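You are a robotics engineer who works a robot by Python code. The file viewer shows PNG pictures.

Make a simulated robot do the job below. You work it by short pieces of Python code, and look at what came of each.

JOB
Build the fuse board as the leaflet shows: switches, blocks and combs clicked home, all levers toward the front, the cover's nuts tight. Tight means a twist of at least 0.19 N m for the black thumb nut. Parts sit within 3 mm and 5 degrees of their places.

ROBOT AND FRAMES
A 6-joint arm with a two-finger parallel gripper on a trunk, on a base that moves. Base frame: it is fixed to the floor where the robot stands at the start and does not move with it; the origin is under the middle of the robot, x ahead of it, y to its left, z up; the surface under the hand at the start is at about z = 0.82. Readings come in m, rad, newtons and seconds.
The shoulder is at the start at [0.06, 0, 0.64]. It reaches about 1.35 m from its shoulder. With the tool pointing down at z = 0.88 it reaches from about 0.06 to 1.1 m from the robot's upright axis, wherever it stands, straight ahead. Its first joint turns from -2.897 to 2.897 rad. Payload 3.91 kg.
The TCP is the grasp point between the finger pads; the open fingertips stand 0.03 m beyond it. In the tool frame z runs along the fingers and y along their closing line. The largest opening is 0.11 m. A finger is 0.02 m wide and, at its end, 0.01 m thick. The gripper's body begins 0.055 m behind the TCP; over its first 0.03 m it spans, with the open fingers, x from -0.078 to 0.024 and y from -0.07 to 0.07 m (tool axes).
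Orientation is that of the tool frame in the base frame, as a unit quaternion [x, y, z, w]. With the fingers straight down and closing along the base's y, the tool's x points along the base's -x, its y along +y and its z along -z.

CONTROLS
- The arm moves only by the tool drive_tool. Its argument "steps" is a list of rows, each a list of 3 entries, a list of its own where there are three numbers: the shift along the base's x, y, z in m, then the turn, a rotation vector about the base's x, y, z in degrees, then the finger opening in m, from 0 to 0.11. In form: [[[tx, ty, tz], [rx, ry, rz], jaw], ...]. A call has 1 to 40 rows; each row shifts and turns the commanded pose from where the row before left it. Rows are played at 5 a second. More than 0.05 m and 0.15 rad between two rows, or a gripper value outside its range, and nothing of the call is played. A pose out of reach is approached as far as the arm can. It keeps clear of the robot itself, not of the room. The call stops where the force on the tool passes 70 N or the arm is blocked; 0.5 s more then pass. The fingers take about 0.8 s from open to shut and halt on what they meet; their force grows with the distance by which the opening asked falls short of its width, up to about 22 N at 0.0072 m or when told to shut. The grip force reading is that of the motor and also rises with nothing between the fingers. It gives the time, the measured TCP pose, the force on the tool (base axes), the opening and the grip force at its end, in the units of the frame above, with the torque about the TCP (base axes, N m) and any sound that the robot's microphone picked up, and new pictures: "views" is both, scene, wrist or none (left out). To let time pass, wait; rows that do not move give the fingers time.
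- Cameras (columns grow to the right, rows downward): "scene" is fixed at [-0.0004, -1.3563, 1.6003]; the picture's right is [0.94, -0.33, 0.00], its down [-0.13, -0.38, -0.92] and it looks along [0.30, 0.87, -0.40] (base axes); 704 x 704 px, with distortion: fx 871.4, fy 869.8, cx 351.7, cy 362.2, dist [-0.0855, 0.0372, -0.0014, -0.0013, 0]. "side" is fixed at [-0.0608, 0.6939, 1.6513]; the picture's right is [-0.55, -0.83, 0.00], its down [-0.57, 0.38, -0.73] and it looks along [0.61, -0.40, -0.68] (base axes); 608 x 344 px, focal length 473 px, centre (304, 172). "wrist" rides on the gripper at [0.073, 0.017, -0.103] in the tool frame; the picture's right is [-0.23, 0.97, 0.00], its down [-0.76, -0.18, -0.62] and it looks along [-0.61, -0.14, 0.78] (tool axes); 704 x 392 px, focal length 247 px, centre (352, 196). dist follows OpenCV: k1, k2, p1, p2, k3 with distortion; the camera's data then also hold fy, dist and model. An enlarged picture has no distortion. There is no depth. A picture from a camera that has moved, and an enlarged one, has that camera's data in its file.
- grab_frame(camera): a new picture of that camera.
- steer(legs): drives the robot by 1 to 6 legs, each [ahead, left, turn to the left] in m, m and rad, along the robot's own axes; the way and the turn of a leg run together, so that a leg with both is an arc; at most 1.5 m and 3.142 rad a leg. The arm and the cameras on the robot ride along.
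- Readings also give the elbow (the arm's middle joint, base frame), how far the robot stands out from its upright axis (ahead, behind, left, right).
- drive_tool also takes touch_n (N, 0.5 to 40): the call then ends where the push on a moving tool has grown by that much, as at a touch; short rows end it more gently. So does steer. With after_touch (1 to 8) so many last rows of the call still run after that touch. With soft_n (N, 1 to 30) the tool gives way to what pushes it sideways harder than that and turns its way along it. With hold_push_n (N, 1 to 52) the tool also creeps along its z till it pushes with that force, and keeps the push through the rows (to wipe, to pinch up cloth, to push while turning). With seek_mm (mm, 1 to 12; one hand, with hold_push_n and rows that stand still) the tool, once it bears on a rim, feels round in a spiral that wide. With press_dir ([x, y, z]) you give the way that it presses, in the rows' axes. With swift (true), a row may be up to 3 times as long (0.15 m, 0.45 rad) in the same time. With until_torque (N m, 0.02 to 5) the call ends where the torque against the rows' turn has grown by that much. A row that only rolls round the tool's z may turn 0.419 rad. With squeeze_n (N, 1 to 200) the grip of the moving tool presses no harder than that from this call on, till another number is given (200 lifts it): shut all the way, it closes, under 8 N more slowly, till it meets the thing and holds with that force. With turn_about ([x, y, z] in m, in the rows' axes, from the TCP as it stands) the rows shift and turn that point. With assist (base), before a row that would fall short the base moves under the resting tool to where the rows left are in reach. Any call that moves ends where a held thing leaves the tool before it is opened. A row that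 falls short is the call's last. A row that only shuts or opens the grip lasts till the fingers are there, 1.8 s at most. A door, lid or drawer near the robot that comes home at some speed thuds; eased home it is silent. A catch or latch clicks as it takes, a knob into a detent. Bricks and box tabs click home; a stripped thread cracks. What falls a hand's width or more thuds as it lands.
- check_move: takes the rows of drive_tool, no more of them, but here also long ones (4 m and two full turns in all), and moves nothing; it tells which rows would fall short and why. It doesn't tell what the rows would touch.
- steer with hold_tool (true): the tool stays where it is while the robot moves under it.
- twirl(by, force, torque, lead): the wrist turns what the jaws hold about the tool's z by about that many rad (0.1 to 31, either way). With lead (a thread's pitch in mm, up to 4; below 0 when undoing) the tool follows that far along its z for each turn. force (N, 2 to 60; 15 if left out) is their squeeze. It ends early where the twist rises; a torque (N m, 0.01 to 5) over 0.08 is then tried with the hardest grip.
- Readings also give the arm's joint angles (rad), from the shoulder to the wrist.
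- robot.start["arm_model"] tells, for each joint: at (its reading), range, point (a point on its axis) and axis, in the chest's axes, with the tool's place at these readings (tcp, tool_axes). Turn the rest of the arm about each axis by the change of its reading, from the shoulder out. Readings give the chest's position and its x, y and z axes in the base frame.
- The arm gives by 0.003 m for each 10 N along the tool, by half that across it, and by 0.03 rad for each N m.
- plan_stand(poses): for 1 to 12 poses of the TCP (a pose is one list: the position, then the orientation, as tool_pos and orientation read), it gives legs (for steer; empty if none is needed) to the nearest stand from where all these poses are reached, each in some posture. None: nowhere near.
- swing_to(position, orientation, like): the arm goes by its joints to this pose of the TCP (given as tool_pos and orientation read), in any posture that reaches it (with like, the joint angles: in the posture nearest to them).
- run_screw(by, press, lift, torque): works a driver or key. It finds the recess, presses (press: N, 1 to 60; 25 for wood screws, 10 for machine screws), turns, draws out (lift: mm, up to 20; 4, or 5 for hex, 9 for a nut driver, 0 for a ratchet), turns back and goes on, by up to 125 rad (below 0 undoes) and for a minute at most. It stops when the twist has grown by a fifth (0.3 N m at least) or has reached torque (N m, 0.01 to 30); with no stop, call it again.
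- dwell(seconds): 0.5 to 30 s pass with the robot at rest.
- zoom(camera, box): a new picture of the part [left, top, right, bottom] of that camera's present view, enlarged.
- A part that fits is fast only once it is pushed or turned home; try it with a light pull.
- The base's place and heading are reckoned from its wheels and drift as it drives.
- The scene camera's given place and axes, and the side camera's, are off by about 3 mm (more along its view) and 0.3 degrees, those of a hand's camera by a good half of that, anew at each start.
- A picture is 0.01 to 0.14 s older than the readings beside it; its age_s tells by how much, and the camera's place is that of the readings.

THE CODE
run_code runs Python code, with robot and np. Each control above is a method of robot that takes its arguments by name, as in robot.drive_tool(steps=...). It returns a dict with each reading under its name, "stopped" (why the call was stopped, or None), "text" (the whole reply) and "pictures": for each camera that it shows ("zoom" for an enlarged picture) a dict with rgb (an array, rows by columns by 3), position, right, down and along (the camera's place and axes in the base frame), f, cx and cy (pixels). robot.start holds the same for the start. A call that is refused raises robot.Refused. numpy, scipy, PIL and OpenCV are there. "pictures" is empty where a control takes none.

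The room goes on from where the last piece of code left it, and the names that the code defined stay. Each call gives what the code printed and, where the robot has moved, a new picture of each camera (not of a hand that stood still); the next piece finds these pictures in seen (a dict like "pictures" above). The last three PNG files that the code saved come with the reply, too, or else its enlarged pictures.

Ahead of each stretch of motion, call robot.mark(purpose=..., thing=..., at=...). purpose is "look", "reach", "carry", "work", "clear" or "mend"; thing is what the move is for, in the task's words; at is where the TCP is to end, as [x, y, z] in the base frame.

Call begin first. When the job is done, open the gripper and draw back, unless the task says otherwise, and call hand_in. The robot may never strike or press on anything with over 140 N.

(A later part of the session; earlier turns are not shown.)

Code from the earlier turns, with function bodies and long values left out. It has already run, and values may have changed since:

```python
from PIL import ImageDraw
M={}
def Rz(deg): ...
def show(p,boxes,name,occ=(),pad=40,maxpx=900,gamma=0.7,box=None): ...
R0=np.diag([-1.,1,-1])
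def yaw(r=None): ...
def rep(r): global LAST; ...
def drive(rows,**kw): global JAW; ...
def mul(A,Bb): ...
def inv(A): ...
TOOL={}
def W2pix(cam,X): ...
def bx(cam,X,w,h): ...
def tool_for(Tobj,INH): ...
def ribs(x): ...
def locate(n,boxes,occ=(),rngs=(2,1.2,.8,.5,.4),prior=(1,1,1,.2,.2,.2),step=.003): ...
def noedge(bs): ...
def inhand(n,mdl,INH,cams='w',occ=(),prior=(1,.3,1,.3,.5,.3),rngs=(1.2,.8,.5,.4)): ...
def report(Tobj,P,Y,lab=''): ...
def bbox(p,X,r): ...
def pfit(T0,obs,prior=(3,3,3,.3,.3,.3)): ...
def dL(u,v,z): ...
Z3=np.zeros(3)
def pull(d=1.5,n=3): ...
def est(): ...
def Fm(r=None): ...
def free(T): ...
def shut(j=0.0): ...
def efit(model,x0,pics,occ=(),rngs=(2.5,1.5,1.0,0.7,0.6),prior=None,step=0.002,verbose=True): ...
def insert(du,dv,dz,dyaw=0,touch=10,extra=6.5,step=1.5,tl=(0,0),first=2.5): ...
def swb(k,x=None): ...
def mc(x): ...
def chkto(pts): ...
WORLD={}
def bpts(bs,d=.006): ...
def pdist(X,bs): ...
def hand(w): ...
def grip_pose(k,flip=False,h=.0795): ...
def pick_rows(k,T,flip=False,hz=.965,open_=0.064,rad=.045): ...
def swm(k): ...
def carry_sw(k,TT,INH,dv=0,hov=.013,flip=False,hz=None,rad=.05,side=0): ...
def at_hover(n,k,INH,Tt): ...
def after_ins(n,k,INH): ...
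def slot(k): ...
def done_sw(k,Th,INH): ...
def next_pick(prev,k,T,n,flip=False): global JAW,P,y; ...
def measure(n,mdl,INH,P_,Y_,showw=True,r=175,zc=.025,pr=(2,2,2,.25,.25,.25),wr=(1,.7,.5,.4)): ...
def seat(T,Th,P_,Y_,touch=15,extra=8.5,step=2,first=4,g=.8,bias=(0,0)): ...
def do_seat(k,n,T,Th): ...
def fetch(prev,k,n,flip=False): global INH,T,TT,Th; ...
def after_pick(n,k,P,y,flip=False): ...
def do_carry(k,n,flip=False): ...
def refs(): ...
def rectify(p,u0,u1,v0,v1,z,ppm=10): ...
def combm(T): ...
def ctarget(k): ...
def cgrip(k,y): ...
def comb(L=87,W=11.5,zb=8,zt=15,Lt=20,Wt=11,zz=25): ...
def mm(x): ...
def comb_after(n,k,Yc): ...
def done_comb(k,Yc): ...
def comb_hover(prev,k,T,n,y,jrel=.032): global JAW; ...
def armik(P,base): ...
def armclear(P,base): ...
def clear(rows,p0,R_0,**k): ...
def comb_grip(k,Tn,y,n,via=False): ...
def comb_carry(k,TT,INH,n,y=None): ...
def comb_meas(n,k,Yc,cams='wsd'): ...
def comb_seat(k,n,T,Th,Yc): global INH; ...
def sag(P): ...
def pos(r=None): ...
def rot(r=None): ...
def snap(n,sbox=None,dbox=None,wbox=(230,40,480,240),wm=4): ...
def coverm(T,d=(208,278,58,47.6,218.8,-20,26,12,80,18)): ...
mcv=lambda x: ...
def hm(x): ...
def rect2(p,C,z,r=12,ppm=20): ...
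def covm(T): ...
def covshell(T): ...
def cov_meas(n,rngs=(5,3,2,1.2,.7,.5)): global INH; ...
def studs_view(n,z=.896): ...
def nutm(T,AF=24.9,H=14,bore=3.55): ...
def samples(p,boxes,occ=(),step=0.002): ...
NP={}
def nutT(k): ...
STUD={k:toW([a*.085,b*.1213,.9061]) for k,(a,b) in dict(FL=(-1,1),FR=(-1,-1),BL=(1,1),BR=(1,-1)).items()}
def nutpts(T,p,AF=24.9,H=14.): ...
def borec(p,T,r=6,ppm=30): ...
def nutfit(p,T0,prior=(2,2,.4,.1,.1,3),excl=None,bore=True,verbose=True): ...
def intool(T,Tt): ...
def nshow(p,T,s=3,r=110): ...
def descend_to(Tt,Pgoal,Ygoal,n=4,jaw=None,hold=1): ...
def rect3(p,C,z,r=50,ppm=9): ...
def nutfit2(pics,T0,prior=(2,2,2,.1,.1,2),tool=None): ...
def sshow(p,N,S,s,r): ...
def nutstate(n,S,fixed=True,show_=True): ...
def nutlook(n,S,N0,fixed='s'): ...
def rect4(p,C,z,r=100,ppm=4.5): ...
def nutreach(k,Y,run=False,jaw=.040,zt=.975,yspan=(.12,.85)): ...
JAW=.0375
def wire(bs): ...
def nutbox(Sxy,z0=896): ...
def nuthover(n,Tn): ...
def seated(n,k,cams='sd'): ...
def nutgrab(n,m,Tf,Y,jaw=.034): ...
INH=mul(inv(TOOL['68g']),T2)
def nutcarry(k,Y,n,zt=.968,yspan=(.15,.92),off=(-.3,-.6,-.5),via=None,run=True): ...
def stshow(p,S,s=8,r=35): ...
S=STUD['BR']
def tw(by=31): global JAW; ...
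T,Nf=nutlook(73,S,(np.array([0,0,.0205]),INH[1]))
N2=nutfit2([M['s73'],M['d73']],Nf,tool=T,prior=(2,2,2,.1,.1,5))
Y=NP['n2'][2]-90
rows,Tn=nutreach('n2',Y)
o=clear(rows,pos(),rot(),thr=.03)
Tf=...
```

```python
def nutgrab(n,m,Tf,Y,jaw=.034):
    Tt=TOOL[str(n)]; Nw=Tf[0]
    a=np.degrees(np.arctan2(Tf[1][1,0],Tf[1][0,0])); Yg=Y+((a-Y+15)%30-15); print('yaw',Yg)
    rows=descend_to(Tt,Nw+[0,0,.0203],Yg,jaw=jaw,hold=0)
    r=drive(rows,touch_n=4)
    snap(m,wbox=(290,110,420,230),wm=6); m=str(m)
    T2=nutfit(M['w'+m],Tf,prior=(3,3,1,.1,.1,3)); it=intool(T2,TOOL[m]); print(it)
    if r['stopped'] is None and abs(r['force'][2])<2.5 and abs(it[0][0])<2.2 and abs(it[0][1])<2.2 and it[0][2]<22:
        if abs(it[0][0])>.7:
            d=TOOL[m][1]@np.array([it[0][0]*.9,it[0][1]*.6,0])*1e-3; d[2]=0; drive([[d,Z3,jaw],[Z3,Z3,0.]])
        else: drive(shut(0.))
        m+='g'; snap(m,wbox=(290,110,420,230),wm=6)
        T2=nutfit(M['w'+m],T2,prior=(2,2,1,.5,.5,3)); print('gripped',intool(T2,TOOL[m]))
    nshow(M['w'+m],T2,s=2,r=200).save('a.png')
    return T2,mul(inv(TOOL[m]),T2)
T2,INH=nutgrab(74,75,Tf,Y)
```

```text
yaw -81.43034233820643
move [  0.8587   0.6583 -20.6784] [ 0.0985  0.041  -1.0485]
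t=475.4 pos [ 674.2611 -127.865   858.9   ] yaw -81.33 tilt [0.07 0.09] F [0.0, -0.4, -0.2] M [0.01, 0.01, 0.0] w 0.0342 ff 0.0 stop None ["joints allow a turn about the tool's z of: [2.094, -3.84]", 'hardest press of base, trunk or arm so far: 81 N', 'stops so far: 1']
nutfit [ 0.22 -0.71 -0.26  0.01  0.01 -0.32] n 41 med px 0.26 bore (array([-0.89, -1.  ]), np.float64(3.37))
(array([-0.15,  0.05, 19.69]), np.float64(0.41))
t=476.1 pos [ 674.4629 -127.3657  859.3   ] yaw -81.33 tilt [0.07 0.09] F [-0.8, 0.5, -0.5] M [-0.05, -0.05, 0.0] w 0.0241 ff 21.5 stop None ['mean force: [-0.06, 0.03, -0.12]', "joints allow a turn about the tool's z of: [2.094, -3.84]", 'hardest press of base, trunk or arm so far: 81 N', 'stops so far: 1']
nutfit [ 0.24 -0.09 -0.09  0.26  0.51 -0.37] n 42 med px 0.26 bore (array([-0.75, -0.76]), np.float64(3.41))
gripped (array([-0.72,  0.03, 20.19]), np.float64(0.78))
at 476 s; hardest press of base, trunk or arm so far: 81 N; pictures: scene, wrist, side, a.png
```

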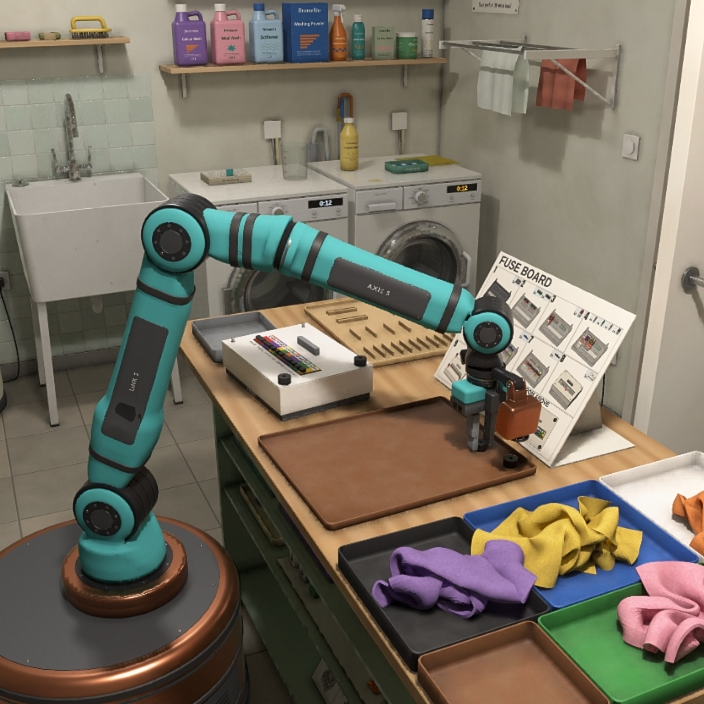

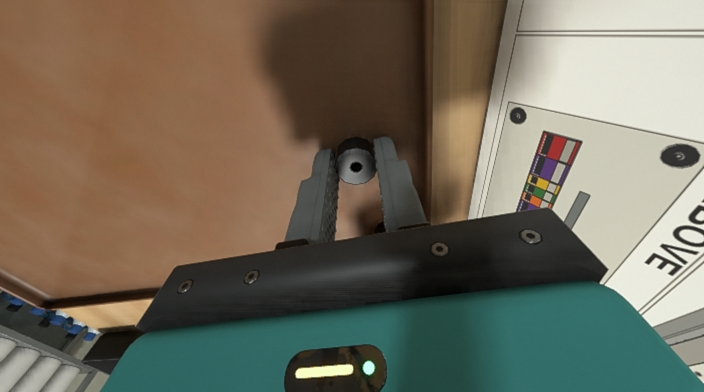

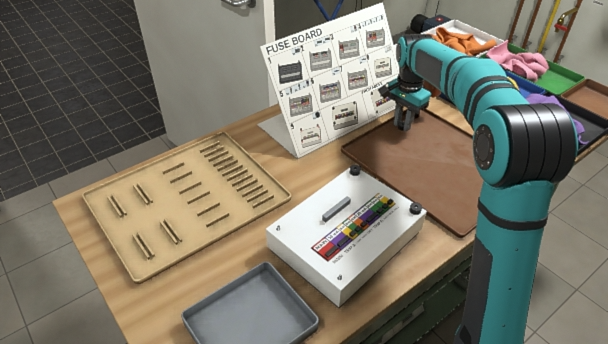

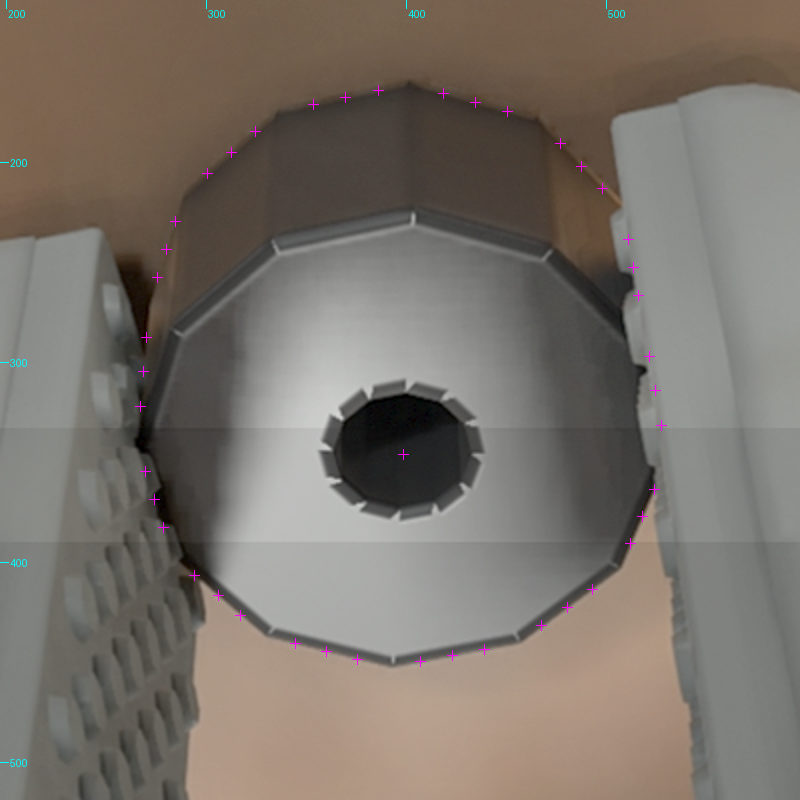

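```python
WORLD.pop('n2')
S,rows,out=nutcarry('BL',100.,76,yspan=(.15,.93)); S=STUD['BL']
ok=all(v[0]>3 for v in out.values()) and out.get('leaflet',(99,))[0]>15
if ok:
    robot.mark(purpose='carry',thing='black thumb nut',at=[float(S[0]),float(S[1]),.934])
    drive(rows)
    snap(76,sbox=bx('scene',S,60,60),dbox=bx('side',S,50,50),wbox=(180,20,530,240))
    T,N,N2=nutstate(76,S)
    show(M['w76'],WORLD['cover'],'b.png',maxpx=900,box=[0,0,1400,880])
```

```text
turn 181.3281827209106 30
clearance {'rim': (17.2, 0), 'nBR': (24.2, 16), 'base': (4.3, 29), 'cover': (14.4, 29)} of 30
arm {'table': 109, 'grey': 226, 'base': 170, 'cover': 160}
t=483.1 pos [496.1629 387.5647 944.8   ] yaw 100.05 tilt [0.07 0.09] F [-0.5, -0.3, -1.0] M [0.01, -0.03, -0.01] w 0.0241 ff 21.9 stop None ["joints allow a turn about the tool's z of: [4.363, -1.571]", 'hardest press of base, trunk or arm so far: 81 N', 'stops so far: 1']
fit [-0.1   0.55  0.66  0.01 -0.04 -0.01] n 71 med 0.12
tool [495.2976 386.6293 944.4747] minus read [-0.8653 -0.9354 -0.3253] [ 0.0246 -0.0179  0.0036]
wrist: nut bottom - stud [ 1.81 -0.1   4.19] axis [-0.36  0.1 ]
nutfit2 [-0.01 -0.11 -0.53 -0.01 -0.   -0.03] [21, 11] med 0.4678867809083986
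fixed: nut bottom - stud [1.8  0.01 3.66]
at 483 s; hardest press of base, trunk or arm so far: 81 N; pictures: scene, wrist, side, a.png, b.png
```

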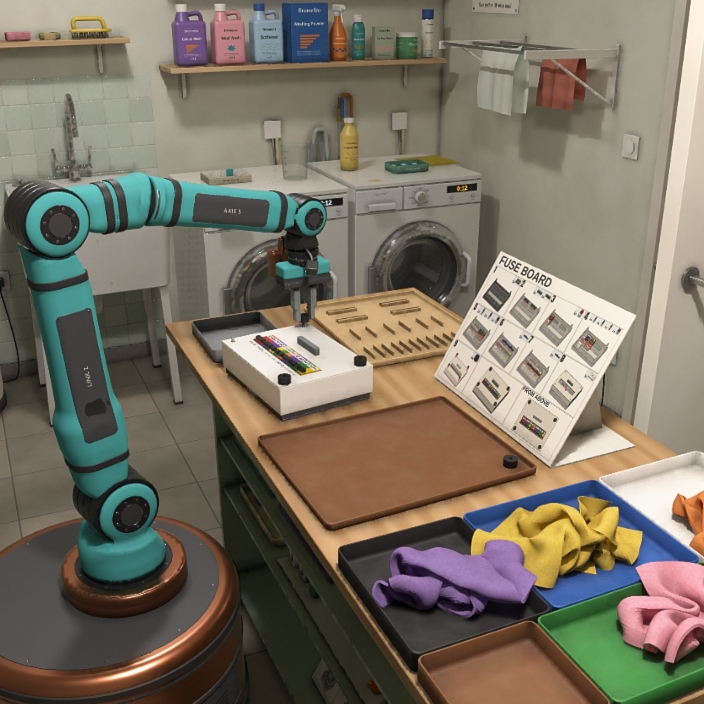

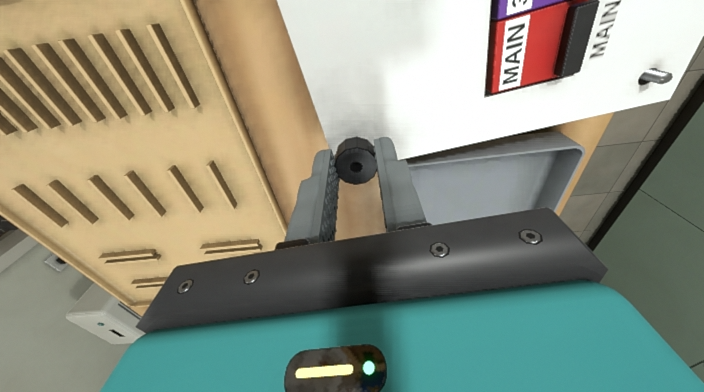

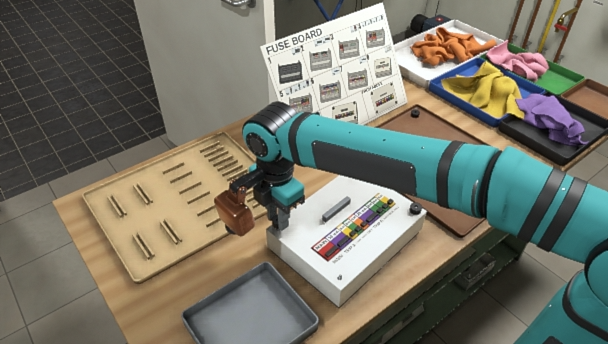

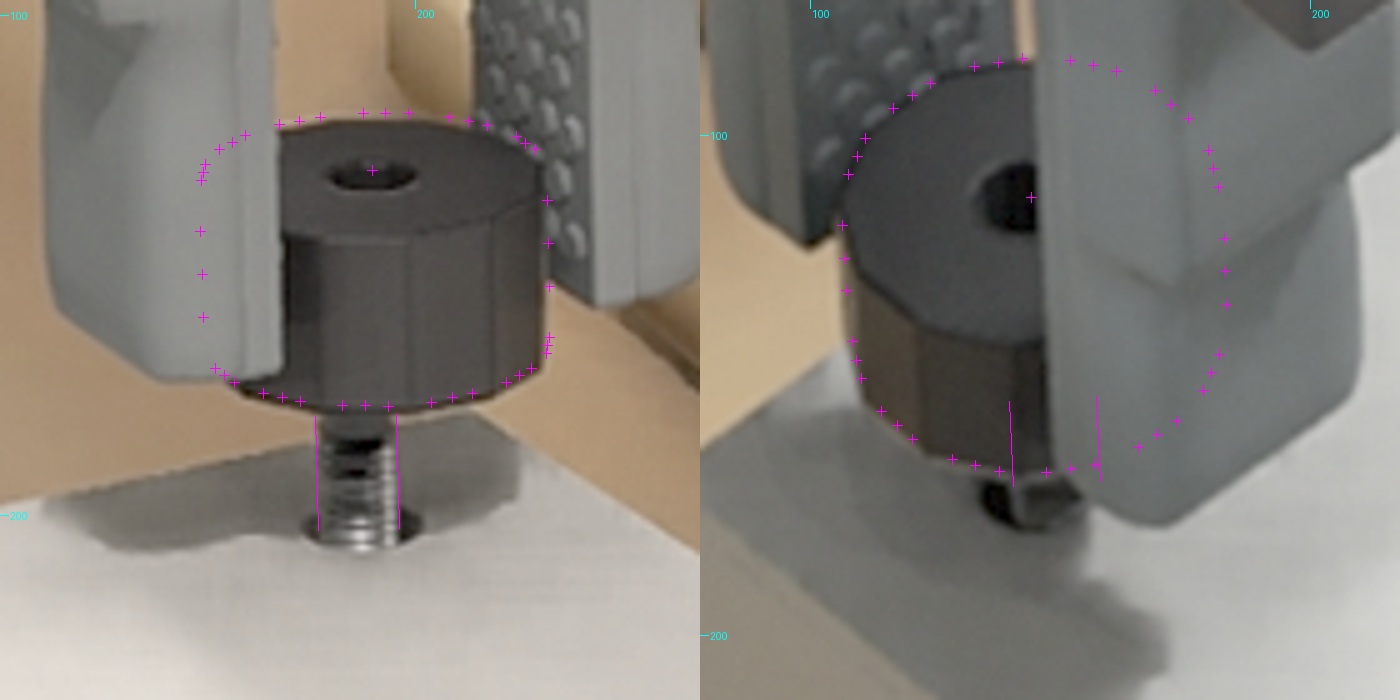

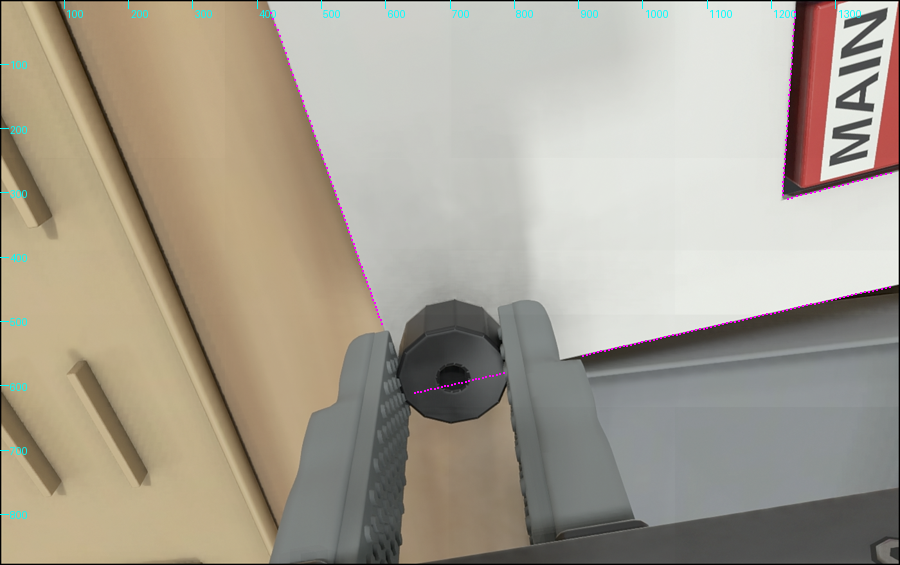

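```python
drive([[[-.0010,.0001,-.0008],Z3,0],[[-.0006,0,-.0014],Z3,0],[Z3,Z3,0]])
snap(77,sbox=bx('scene',S,60,60),dbox=bx('side',S,50,50),wbox=(180,20,530,240))
T,N,N2=nutstate(77,S)
e=((N[0]-N[1][:,2]*.014)+(N2[0]-N2[1][:,2]*.014))/2-S-[.0001,0,0]; print('e',e*1e3)
if np.hypot(e[0],e[1])<.0012:
    c=-e*.6 if np.hypot(e[0],e[1])>.0004 else Z3
    r=drive([[[c[0],c[1],-.001],Z3,0]]+[[[0,0,-.0012],Z3,0]]*8,touch_n=3)
    T,Nf=nutlook(78,S,INH)
    N2=nutfit2([M['s78'],M['d78']],Nf,tool=T,prior=(2,2,2,.1,.1,5)); print('fixed: bottom over cover',np.round((N2[0]-[S[0],S[1],.910])*1e3,2))
```

```text
t=484.0 pos [493.8625 387.4727 942.4   ] yaw 100.05 tilt [-0.09  0.07] F [0.1, 1.1, -0.8] M [0.0, 0.02, -0.01] w 0.0241 ff 22.0 stop None ["joints allow a turn about the tool's z of: [4.363, -1.571]", 'hardest press of base, trunk or arm so far: 81 N', 'stops so far: 1']
fit [-0.72  0.33  0.42  0.01 -0.07  0.01] n 71 med 0.15
tool [492.9444 387.3795 942.6565] minus read [-0.9182 -0.0932  0.2565] [ 0.1292 -0.0542 -0.0143]
wrist: nut bottom - stud [-0.52  0.62  2.37] axis [-0.41  0.15]
nutfit2 [-0.02  0.1  -0.53 -0.01 -0.    0.33] [21, 11] med 0.48359109087927843
fixed: nut bottom - stud [-0.48  0.52  1.85]
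e [-0.598   0.5699  2.1079]
t=486.2 pos [494.4597 386.6707 934.7   ] yaw 99.89 tilt [ 0.09 -0.07] F [1.8, 0.9, 0.3] M [0.0, -0.07, -0.08] w 0.024 ff 22.0 stop stopped in row 9: the force on the tool changed by as much as was asked; the commanded pose now lies on the row's line, as far along as the tool got ["joints allow a turn about the tool's z of: [4.363, -1.571]", 'hardest press of base, trunk or arm so far: 81 N', 'stops so far: 1', "stopped in row 9: the force on the tool changed by as much as was asked; the commanded pose now lies on the row's line, as far along as the tool got"]
fit [-0.14  1.01 -0.2  -0.04 -0.03  0.01] n 67 med 0.08
tool [493.4021 386.4529 935.0715] minus read [-1.0577 -0.2178  0.3715] [ 0.0296 -0.0188 -0.0448]
tool - stud [ 0.   -0.99 28.97] tilt [0.09 0.12]
nut: e 0.49 bottom over cover [ 0.03 -0.02  4.02] in tool (array([-0.96, -0.04, 21.05]), np.float64(-2.22)) lean [-0.49  0.09]
nutfit2 [ 0.73  0.29  0.35  0.01 -0.   -2.15] [20, 11] med 0.5816398512503622
fixed: bottom over cover [-0.74 -0.42  4.36]
at 486 s; hardest press of base, trunk or arm so far: 81 N; pictures: scene, wrist, side, a.png
```

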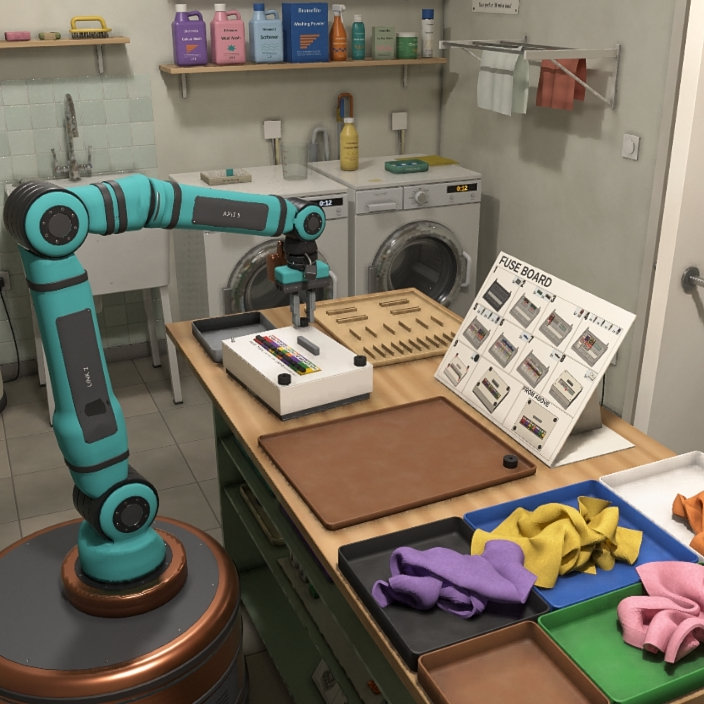

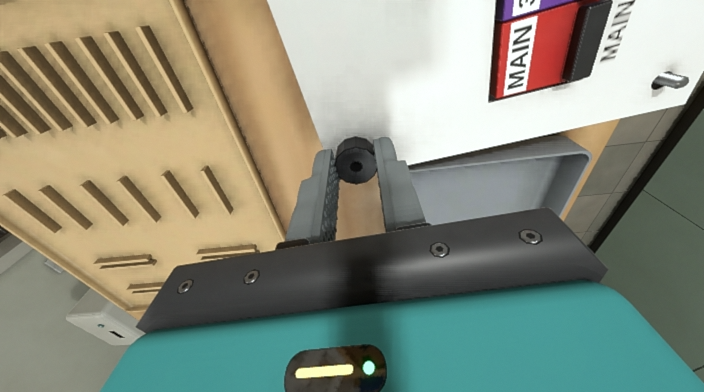

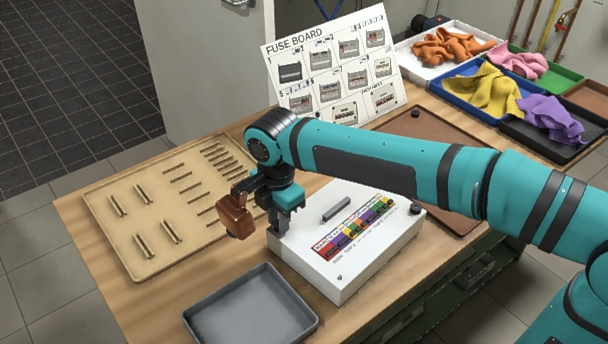

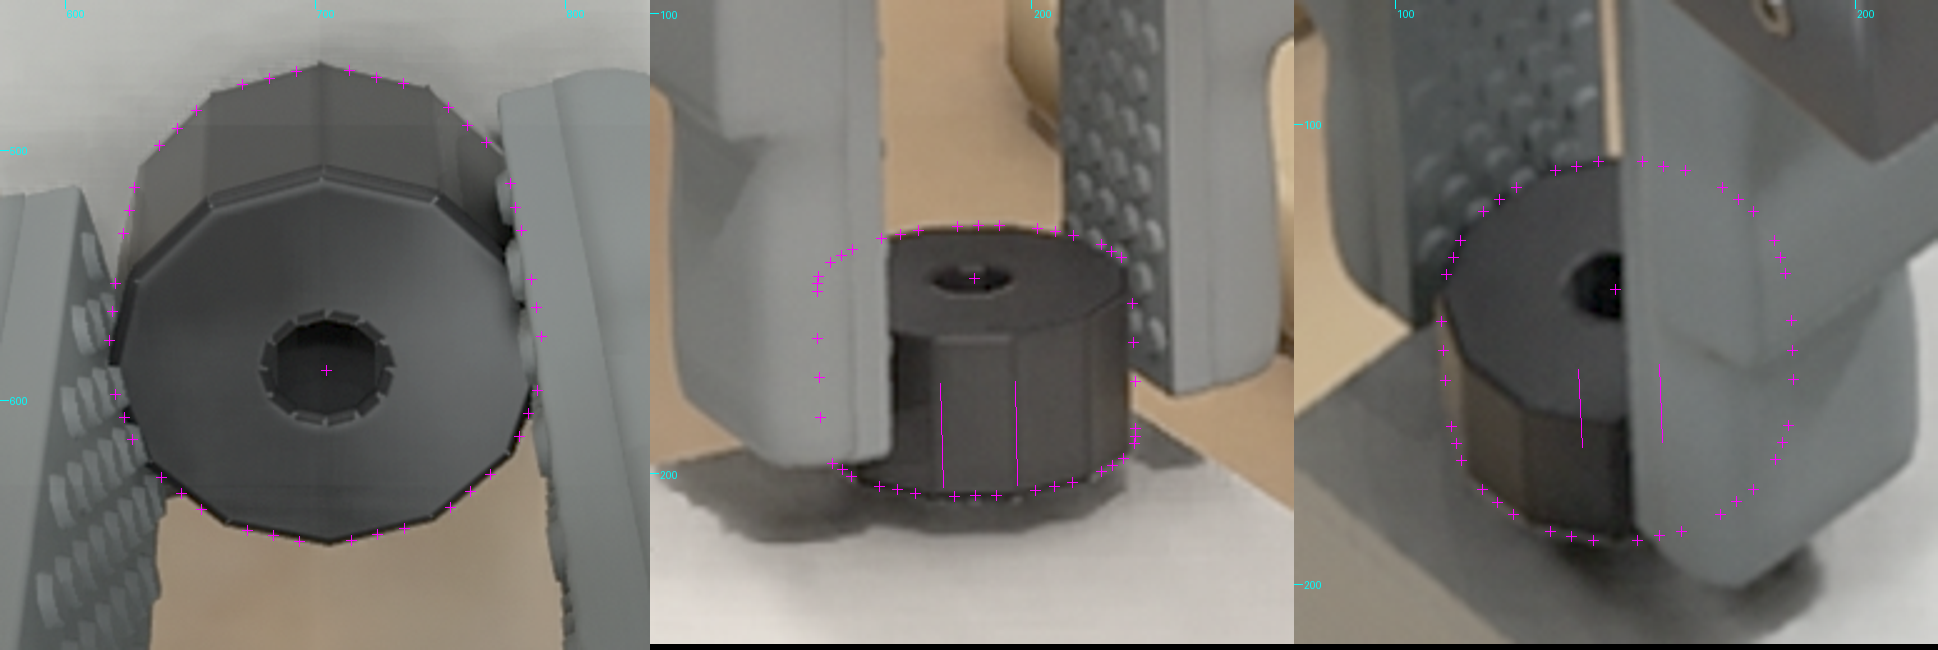

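```python
robot.mark(purpose='work',thing='black thumb nut',at=[float(S[0]),float(S[1]),.930])
drive([[Z3,Z3,.031],[[0,.0009,-.0003],Z3,.031]])
r=tw()
if r['stopped'] is None: r=tw(14)
T,Nf=nutlook(79,S,(np.array([0,0,.0205]),INH[1]))
N2=nutfit2([M['s79'],M['d79']],Nf,tool=T,prior=(2,2,2,.1,.1,5)); print('fixed: bottom over cover',np.round((N2[0]-[S[0],S[1],.910])*1e3,2))
```

```text
t=487.2 pos [493.4695 389.4741 935.2   ] yaw 100.37 tilt [-0.18  0.15] F [-0.3, -0.8, 0.9] M [-0.02, 0.01, -0.01] w 0.0309 ff 0.2 stop None ["joints allow a turn about the tool's z of: [4.363, -1.571]", 'hardest press of base, trunk or arm so far: 81 N', 'stops so far: 1']
t=547.0 pos [493.7661 388.4731 931.7   ] yaw -129.84 tilt [ 0.09 -0.46] F [0.6, -0.2, -0.2] M [0.03, 0.02, 0.02] w 0.0375 ff 0.1 stop None ['mean force: [0.64, 0.12, -0.25]', 'hardest press of base, trunk or arm so far: 81 N', 'stops so far: 1', 'fingers rolled: 19.722', 'strokes: 7']
t=585.5 pos [492.3682 389.078  930.1   ] yaw -54.00 tilt [-0.16 -0.56] F [0.0, -0.7, 0.9] M [0.02, 0.02, -0.01] w 0.0372 ff 0.0 stop the twist at the wrist rose to the torque asked for ['mean force: [0.33, 0.36, 0.05]', 'hardest press of base, trunk or arm so far: 81 N', 'stops so far: 1', 'fingers rolled: 5.463', 'strokes: 5', 'stopped: the twist at the wrist rose to the torque asked for']
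fit [-0.37 -0.83 -0.17  0.12 -0.17 -0.01] n 145 med 0.08
tool [492.5581 387.4603 930.3605] minus read [ 0.1899 -1.6177  0.2605] [-0.2906  0.0094  0.0252]
tool - stud [-0.84  0.02 24.26] tilt [ 0.55 -0.45]
nut: e 0.19 bottom over cover [-0.21  0.07  0.47] in tool (array([-0.02,  0.51, 19.9 ]), np.float64(8.18)) lean [-0.04  0.27]
nutfit2 [-0.02 -0.21 -0.5   0.   -0.   -0.53] [11, 18] med 0.29184595857159246
fixed: bottom over cover [-0.05  0.01 -0.04]
at 586 s; hardest press of base, trunk or arm so far: 81 N; pictures: scene, wrist, side, a.png
```

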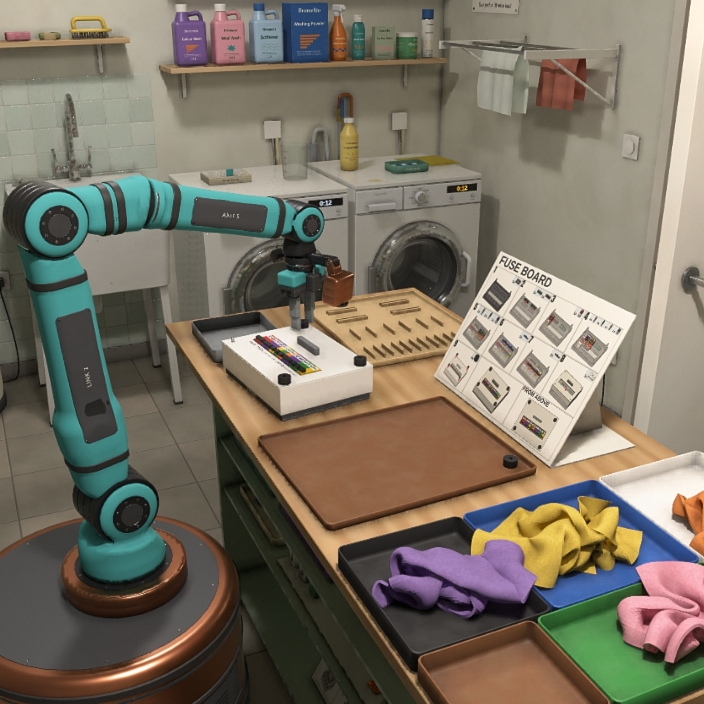

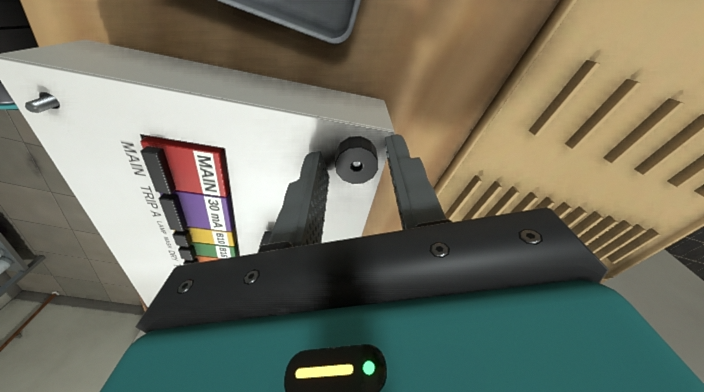

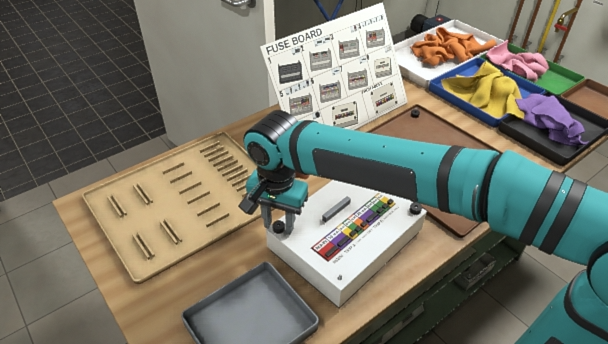

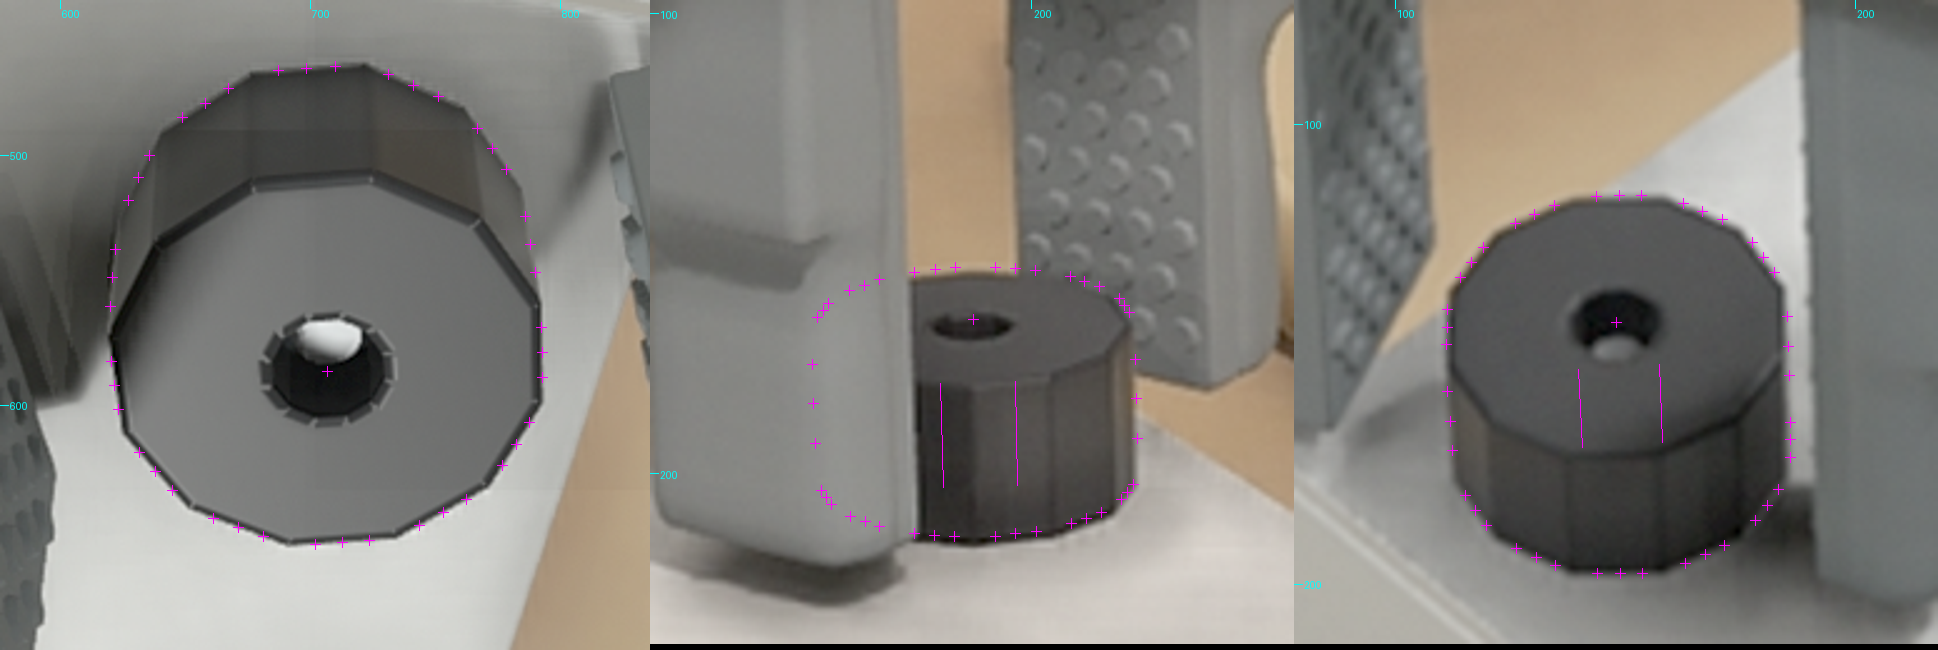

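```python
WORLD['nBL']=nutbox(STUD['BL'])
for Y in (1.9-180,1.9-150):
    print('== yaw',Y); rows,Tn=nutreach('n3',Y,jaw=JAW,yspan=(.1,.8))
```

```text
== yaw -178.1
clearance {'base': (8.5, 0), 'cover': (6.4, 0), 'nBL': (5.5, 0), 'nBR': (26.2, 10), 'n3': (12.6, 24), 'rim': (16.6, 24), 'leaflet': (27.3, 23)} of 25
arm {'table': 95, 'grey': 219, 'base': 157, 'cover': 143}
grasp pose
clearance {'leaflet': (16.9, 0), 'n3': (4.5, 0), 'rim': (9.7, 0)} of 1
arm {'table': 93, 'grey': 233, 'base': 156, 'cover': 141}
== yaw -148.1
clearance {'base': (8.5, 0), 'cover': (6.4, 0), 'nBL': (5.5, 0), 'nBR': (26.1, 9), 'n3': (12.6, 21), 'rim': (13.5, 20), 'leaflet': (23.4, 21)} of 22
arm {'table': 95, 'grey': 219, 'base': 157, 'cover': 143}
grasp pose
clearance {'leaflet': (13.0, 0), 'n3': (4.5, 0), 'rim': (0.9, 0)} of 1
arm {'table': 93, 'grey': 233, 'base': 156, 'cover': 141}
at 586 s; hardest press of base, trunk or arm so far: 81 N; pictures: none, as the robot has not moved
```

```python
Y=1.9-180
rows,Tn=nutreach('n3',Y,jaw=JAW,yspan=(.1,.8))
robot.mark(purpose='reach',thing='black thumb nut',at=[float(Tn[0][0]),float(Tn[0][1]),.859])
drive(rows); Tf=nuthover(80,Tn)
```

```text
clearance {'base': (8.5, 0), 'cover': (6.4, 0), 'nBL': (5.5, 0), 'nBR': (26.2, 10), 'n3': (12.6, 24), 'rim': (16.6, 24), 'leaflet': (27.3, 23)} of 25
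arm {'table': 95, 'grey': 219, 'base': 157, 'cover': 143}
grasp pose
clearance {'leaflet': (16.9, 0), 'n3': (4.5, 0), 'rim': (9.7, 0)} of 1
arm {'table': 93, 'grey': 233, 'base': 156, 'cover': 141}
t=591.4 pos [ 694.3094 -199.836   878.8   ] yaw -177.96 tilt [0.11 0.12] F [0.1, 0.4, -0.1] M [0.0, 0.03, -0.02] w 0.0372 ff 0.1 stop None ["joints allow a turn about the tool's z of: [0.349, -5.411]", 'hardest press of base, trunk or arm so far: 81 N', 'stops so far: 1']
nutfit [ 0.15  0.03  0.53  0.    0.   -1.67] n 41 med px 0.37 bore (array([-0.07,  0.66]), np.float64(2.98))
[ 696.7119 -198.7799  839.534 ] (array([ 2.13, -2.02, 39.24]), np.float64(0.34))
at 591 s; hardest press of base, trunk or arm so far: 81 N; pictures: scene, wrist, side, a.png
```

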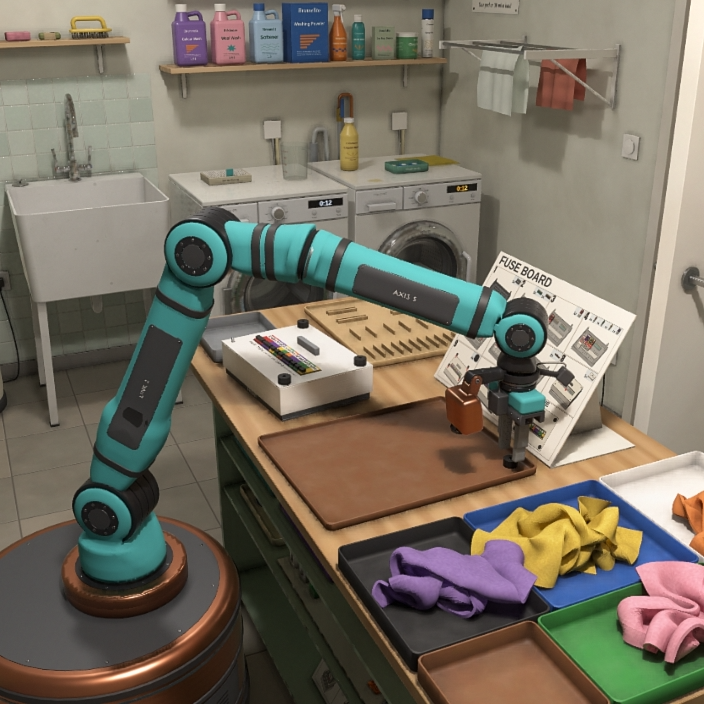

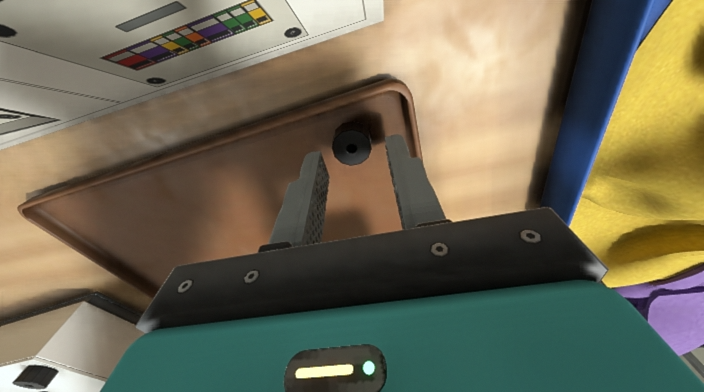

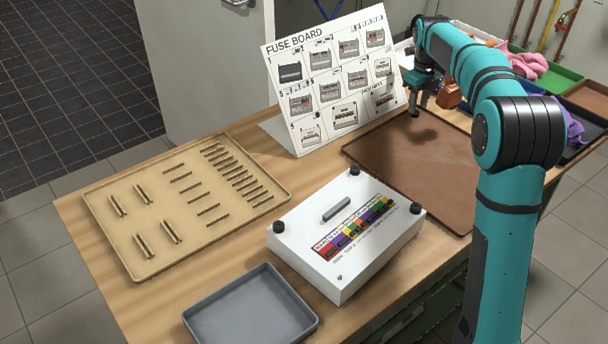

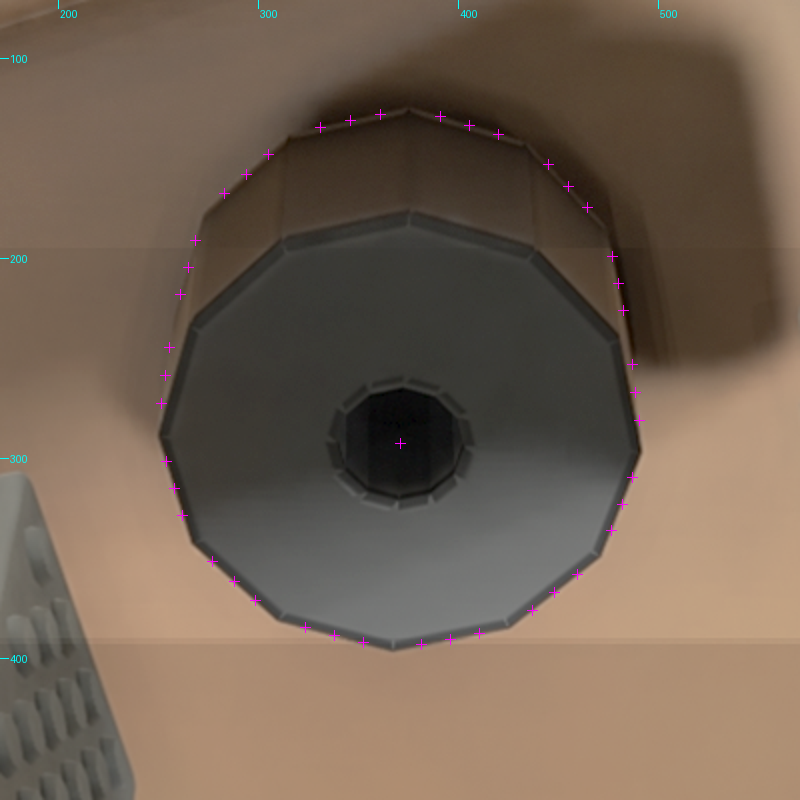

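```python
snap('80b',wbox=(260,50,470,230),wm=4)
im=rect3(M['w80b'],Tf[0],.836); d=ImageDraw.Draw(im)
Rg=Rz(-178.3)@R0
for sgn in(-1,1):
    c=[(Rg@np.array([x,sgn*y,0]))[:2] for x,y in((-10,17),(10,17),(10,27),(-10,27),(-10,17))]
    d.line([((u+50)*9,(50-v)*9) for u,v in c],fill=(0,255,0),width=2)
im.save('a.png')
```

```text
at 591 s; hardest press of base, trunk or arm so far: 81 N; pictures: a.png
```

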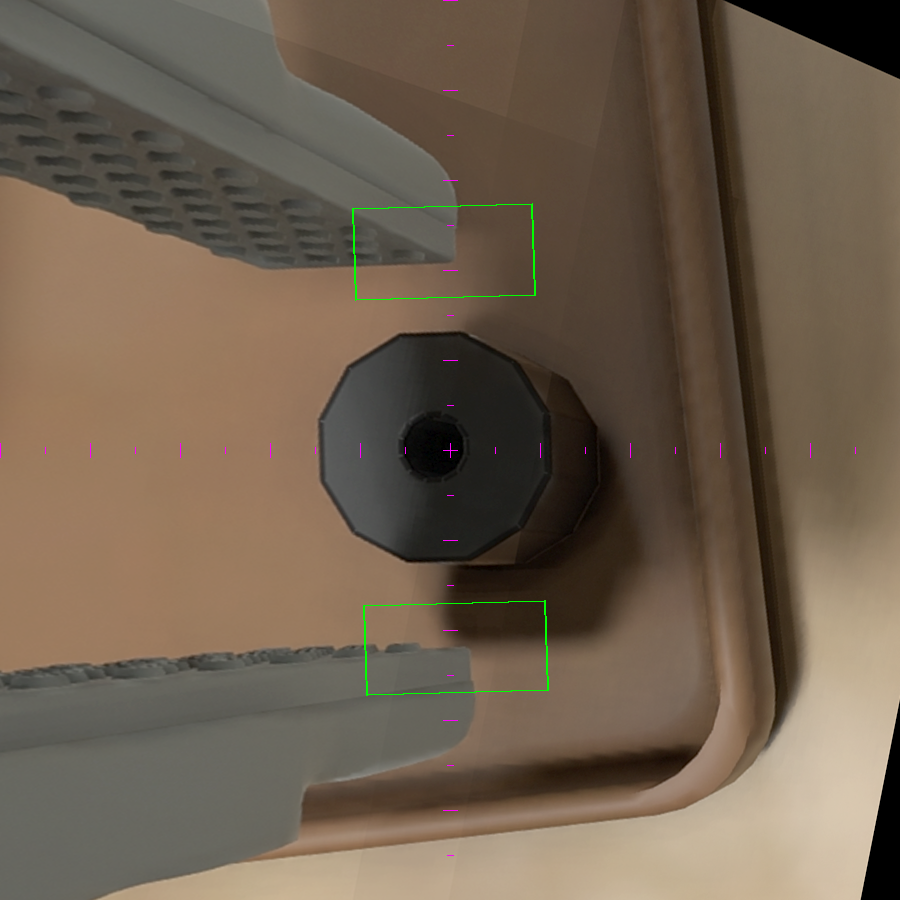

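```python
T2,INH=nutgrab(80,81,Tf,Y)
```

```text
yaw -178.34203754179794
move [  1.9688   2.1708 -18.9368] [-0.116  -0.1352 -0.3424]
t=592.9 pos [ 697.0178 -197.4454  861.1   ] yaw -177.96 tilt [0.23 0.12] F [1.1, 0.3, -0.3] M [0.01, 0.0, 0.01] w 0.0346 ff 0.1 stop None ["joints allow a turn about the tool's z of: [0.349, -5.411]", 'hardest press of base, trunk or arm so far: 81 N', 'stops so far: 1']
nutfit [ 0.35 -0.01  0.42 -0.   -0.   -0.58] n 42 med px 0.35 bore (array([ 0.36, -0.54]), np.float64(3.07))
(array([-0.71,  0.08, 21.34]), np.float64(0.92))
t=593.8 pos [ 697.1182 -197.3458  860.4   ] yaw -178.30 tilt [-0.12  0.11] F [0.5, -0.5, 0.1] M [0.01, 0.04, 0.01] w 0.025 ff 21.9 stop None ["joints allow a turn about the tool's z of: [0.349, -5.411]", 'hardest press of base, trunk or arm so far: 81 N', 'stops so far: 1']
nutfit [-0.29  0.42  0.25 -0.34  0.03  0.76] n 42 med px 0.27 bore (array([ 0.74, -0.14]), np.float64(3.01))
gripped (array([-0.5 ,  0.19, 21.02]), np.float64(-0.22))
at 594 s; hardest press of base, trunk or arm so far: 81 N; pictures: scene, wrist, side, a.png
```

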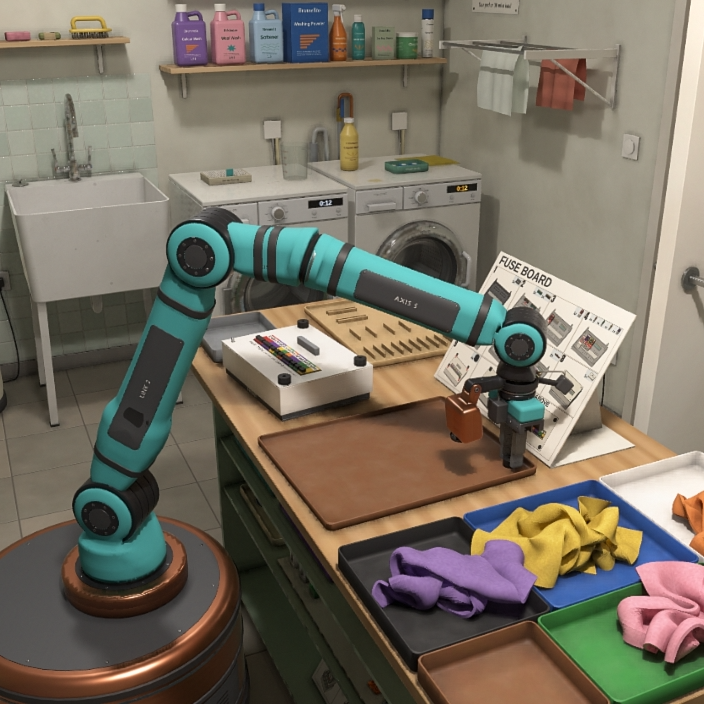

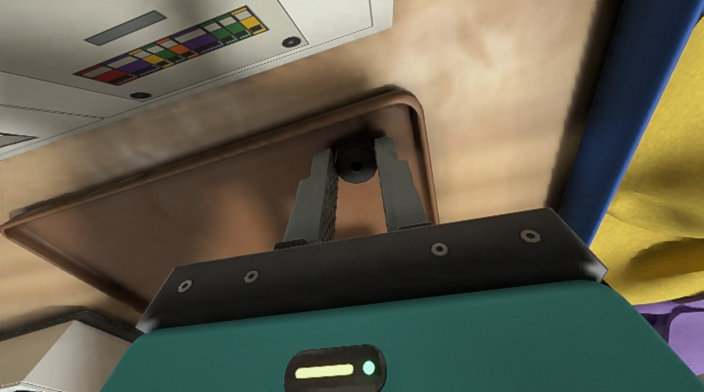

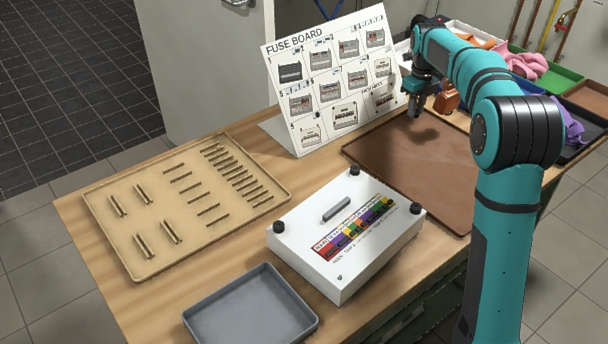

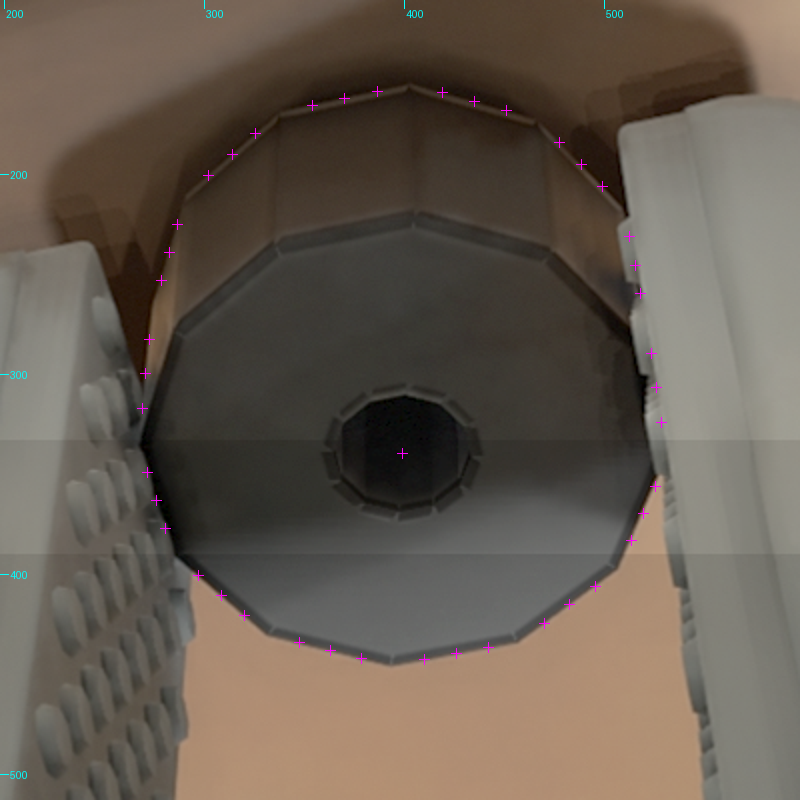

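```python
WORLD.pop('n3'); assert yaw()<0
S,rows,out=nutcarry('FL',39.,82,yspan=(.1,.94),off=(.9,.2,-.5)); S=STUD['FL']
ok=all(v[0]>3 for v in out.values()) and out.get('leaflet',(99,))[0]>14 and len(rows)<=40 and sum(r[1][2] for r in rows)>0
if ok:
    robot.mark(purpose='carry',thing='black thumb nut',at=[float(S[0]),float(S[1]),.935])
    drive(rows)
    snap(82,sbox=bx('scene',S,60,60),dbox=bx('side',S,50,50),wbox=(180,20,530,240))
    T,N,N2=nutstate(82,S)
    show(M['w82'],WORLD['cover'],'b.png',maxpx=900,box=[0,0,1400,880])
```

```text
turn 217.30184166341147 34
clearance {'leaflet': (18.1, 0), 'rim': (7.1, 0), 'y2': (29.9, 23), 'g3': (28.0, 24), 'g2': (27.5, 24), 'p2': (27.5, 25), 'or': (27.5, 27), 'g1': (27.5, 28), 'y1': (27.5, 28), 'p1': (27.5, 28), 'base': (5.1, 32), 'cover': (15.1, 32)} of 34
arm {'table': 94, 'grey': 233, 'base': 157, 'cover': 142}
t=601.6 pos [326.4502 355.9583 947.7   ] yaw 39.01 tilt [ 0.15 -0.07] F [0.3, 1.5, -0.1] M [0.0, 0.03, 0.0] w 0.025 ff 22.0 stop None ["joints allow a turn about the tool's z of: [3.142, -2.618]", 'hardest press of base, trunk or arm so far: 81 N', 'stops so far: 1']
fit [ 1.55 -0.82 -1.98  0.2  -0.06  0.13] n 152 med 0.09
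tool [325.5448 353.9127 950.5545] minus read [-0.9054 -2.0456  2.8545] [-0.1303 -0.1671 -0.1684]
wrist: nut bottom - stud [-0.99  1.33  9.44] axis [-0.05 -0.16]
nutfit2 [-1.56 -0.03 -0.66  0.   -0.    0.45] [6, 5] med 0.6381384455710811
fixed: nut bottom - stud [0.2  2.34 8.79]
at 602 s; hardest press of base, trunk or arm so far: 81 N; pictures: scene, wrist, side, a.png, b.png
```

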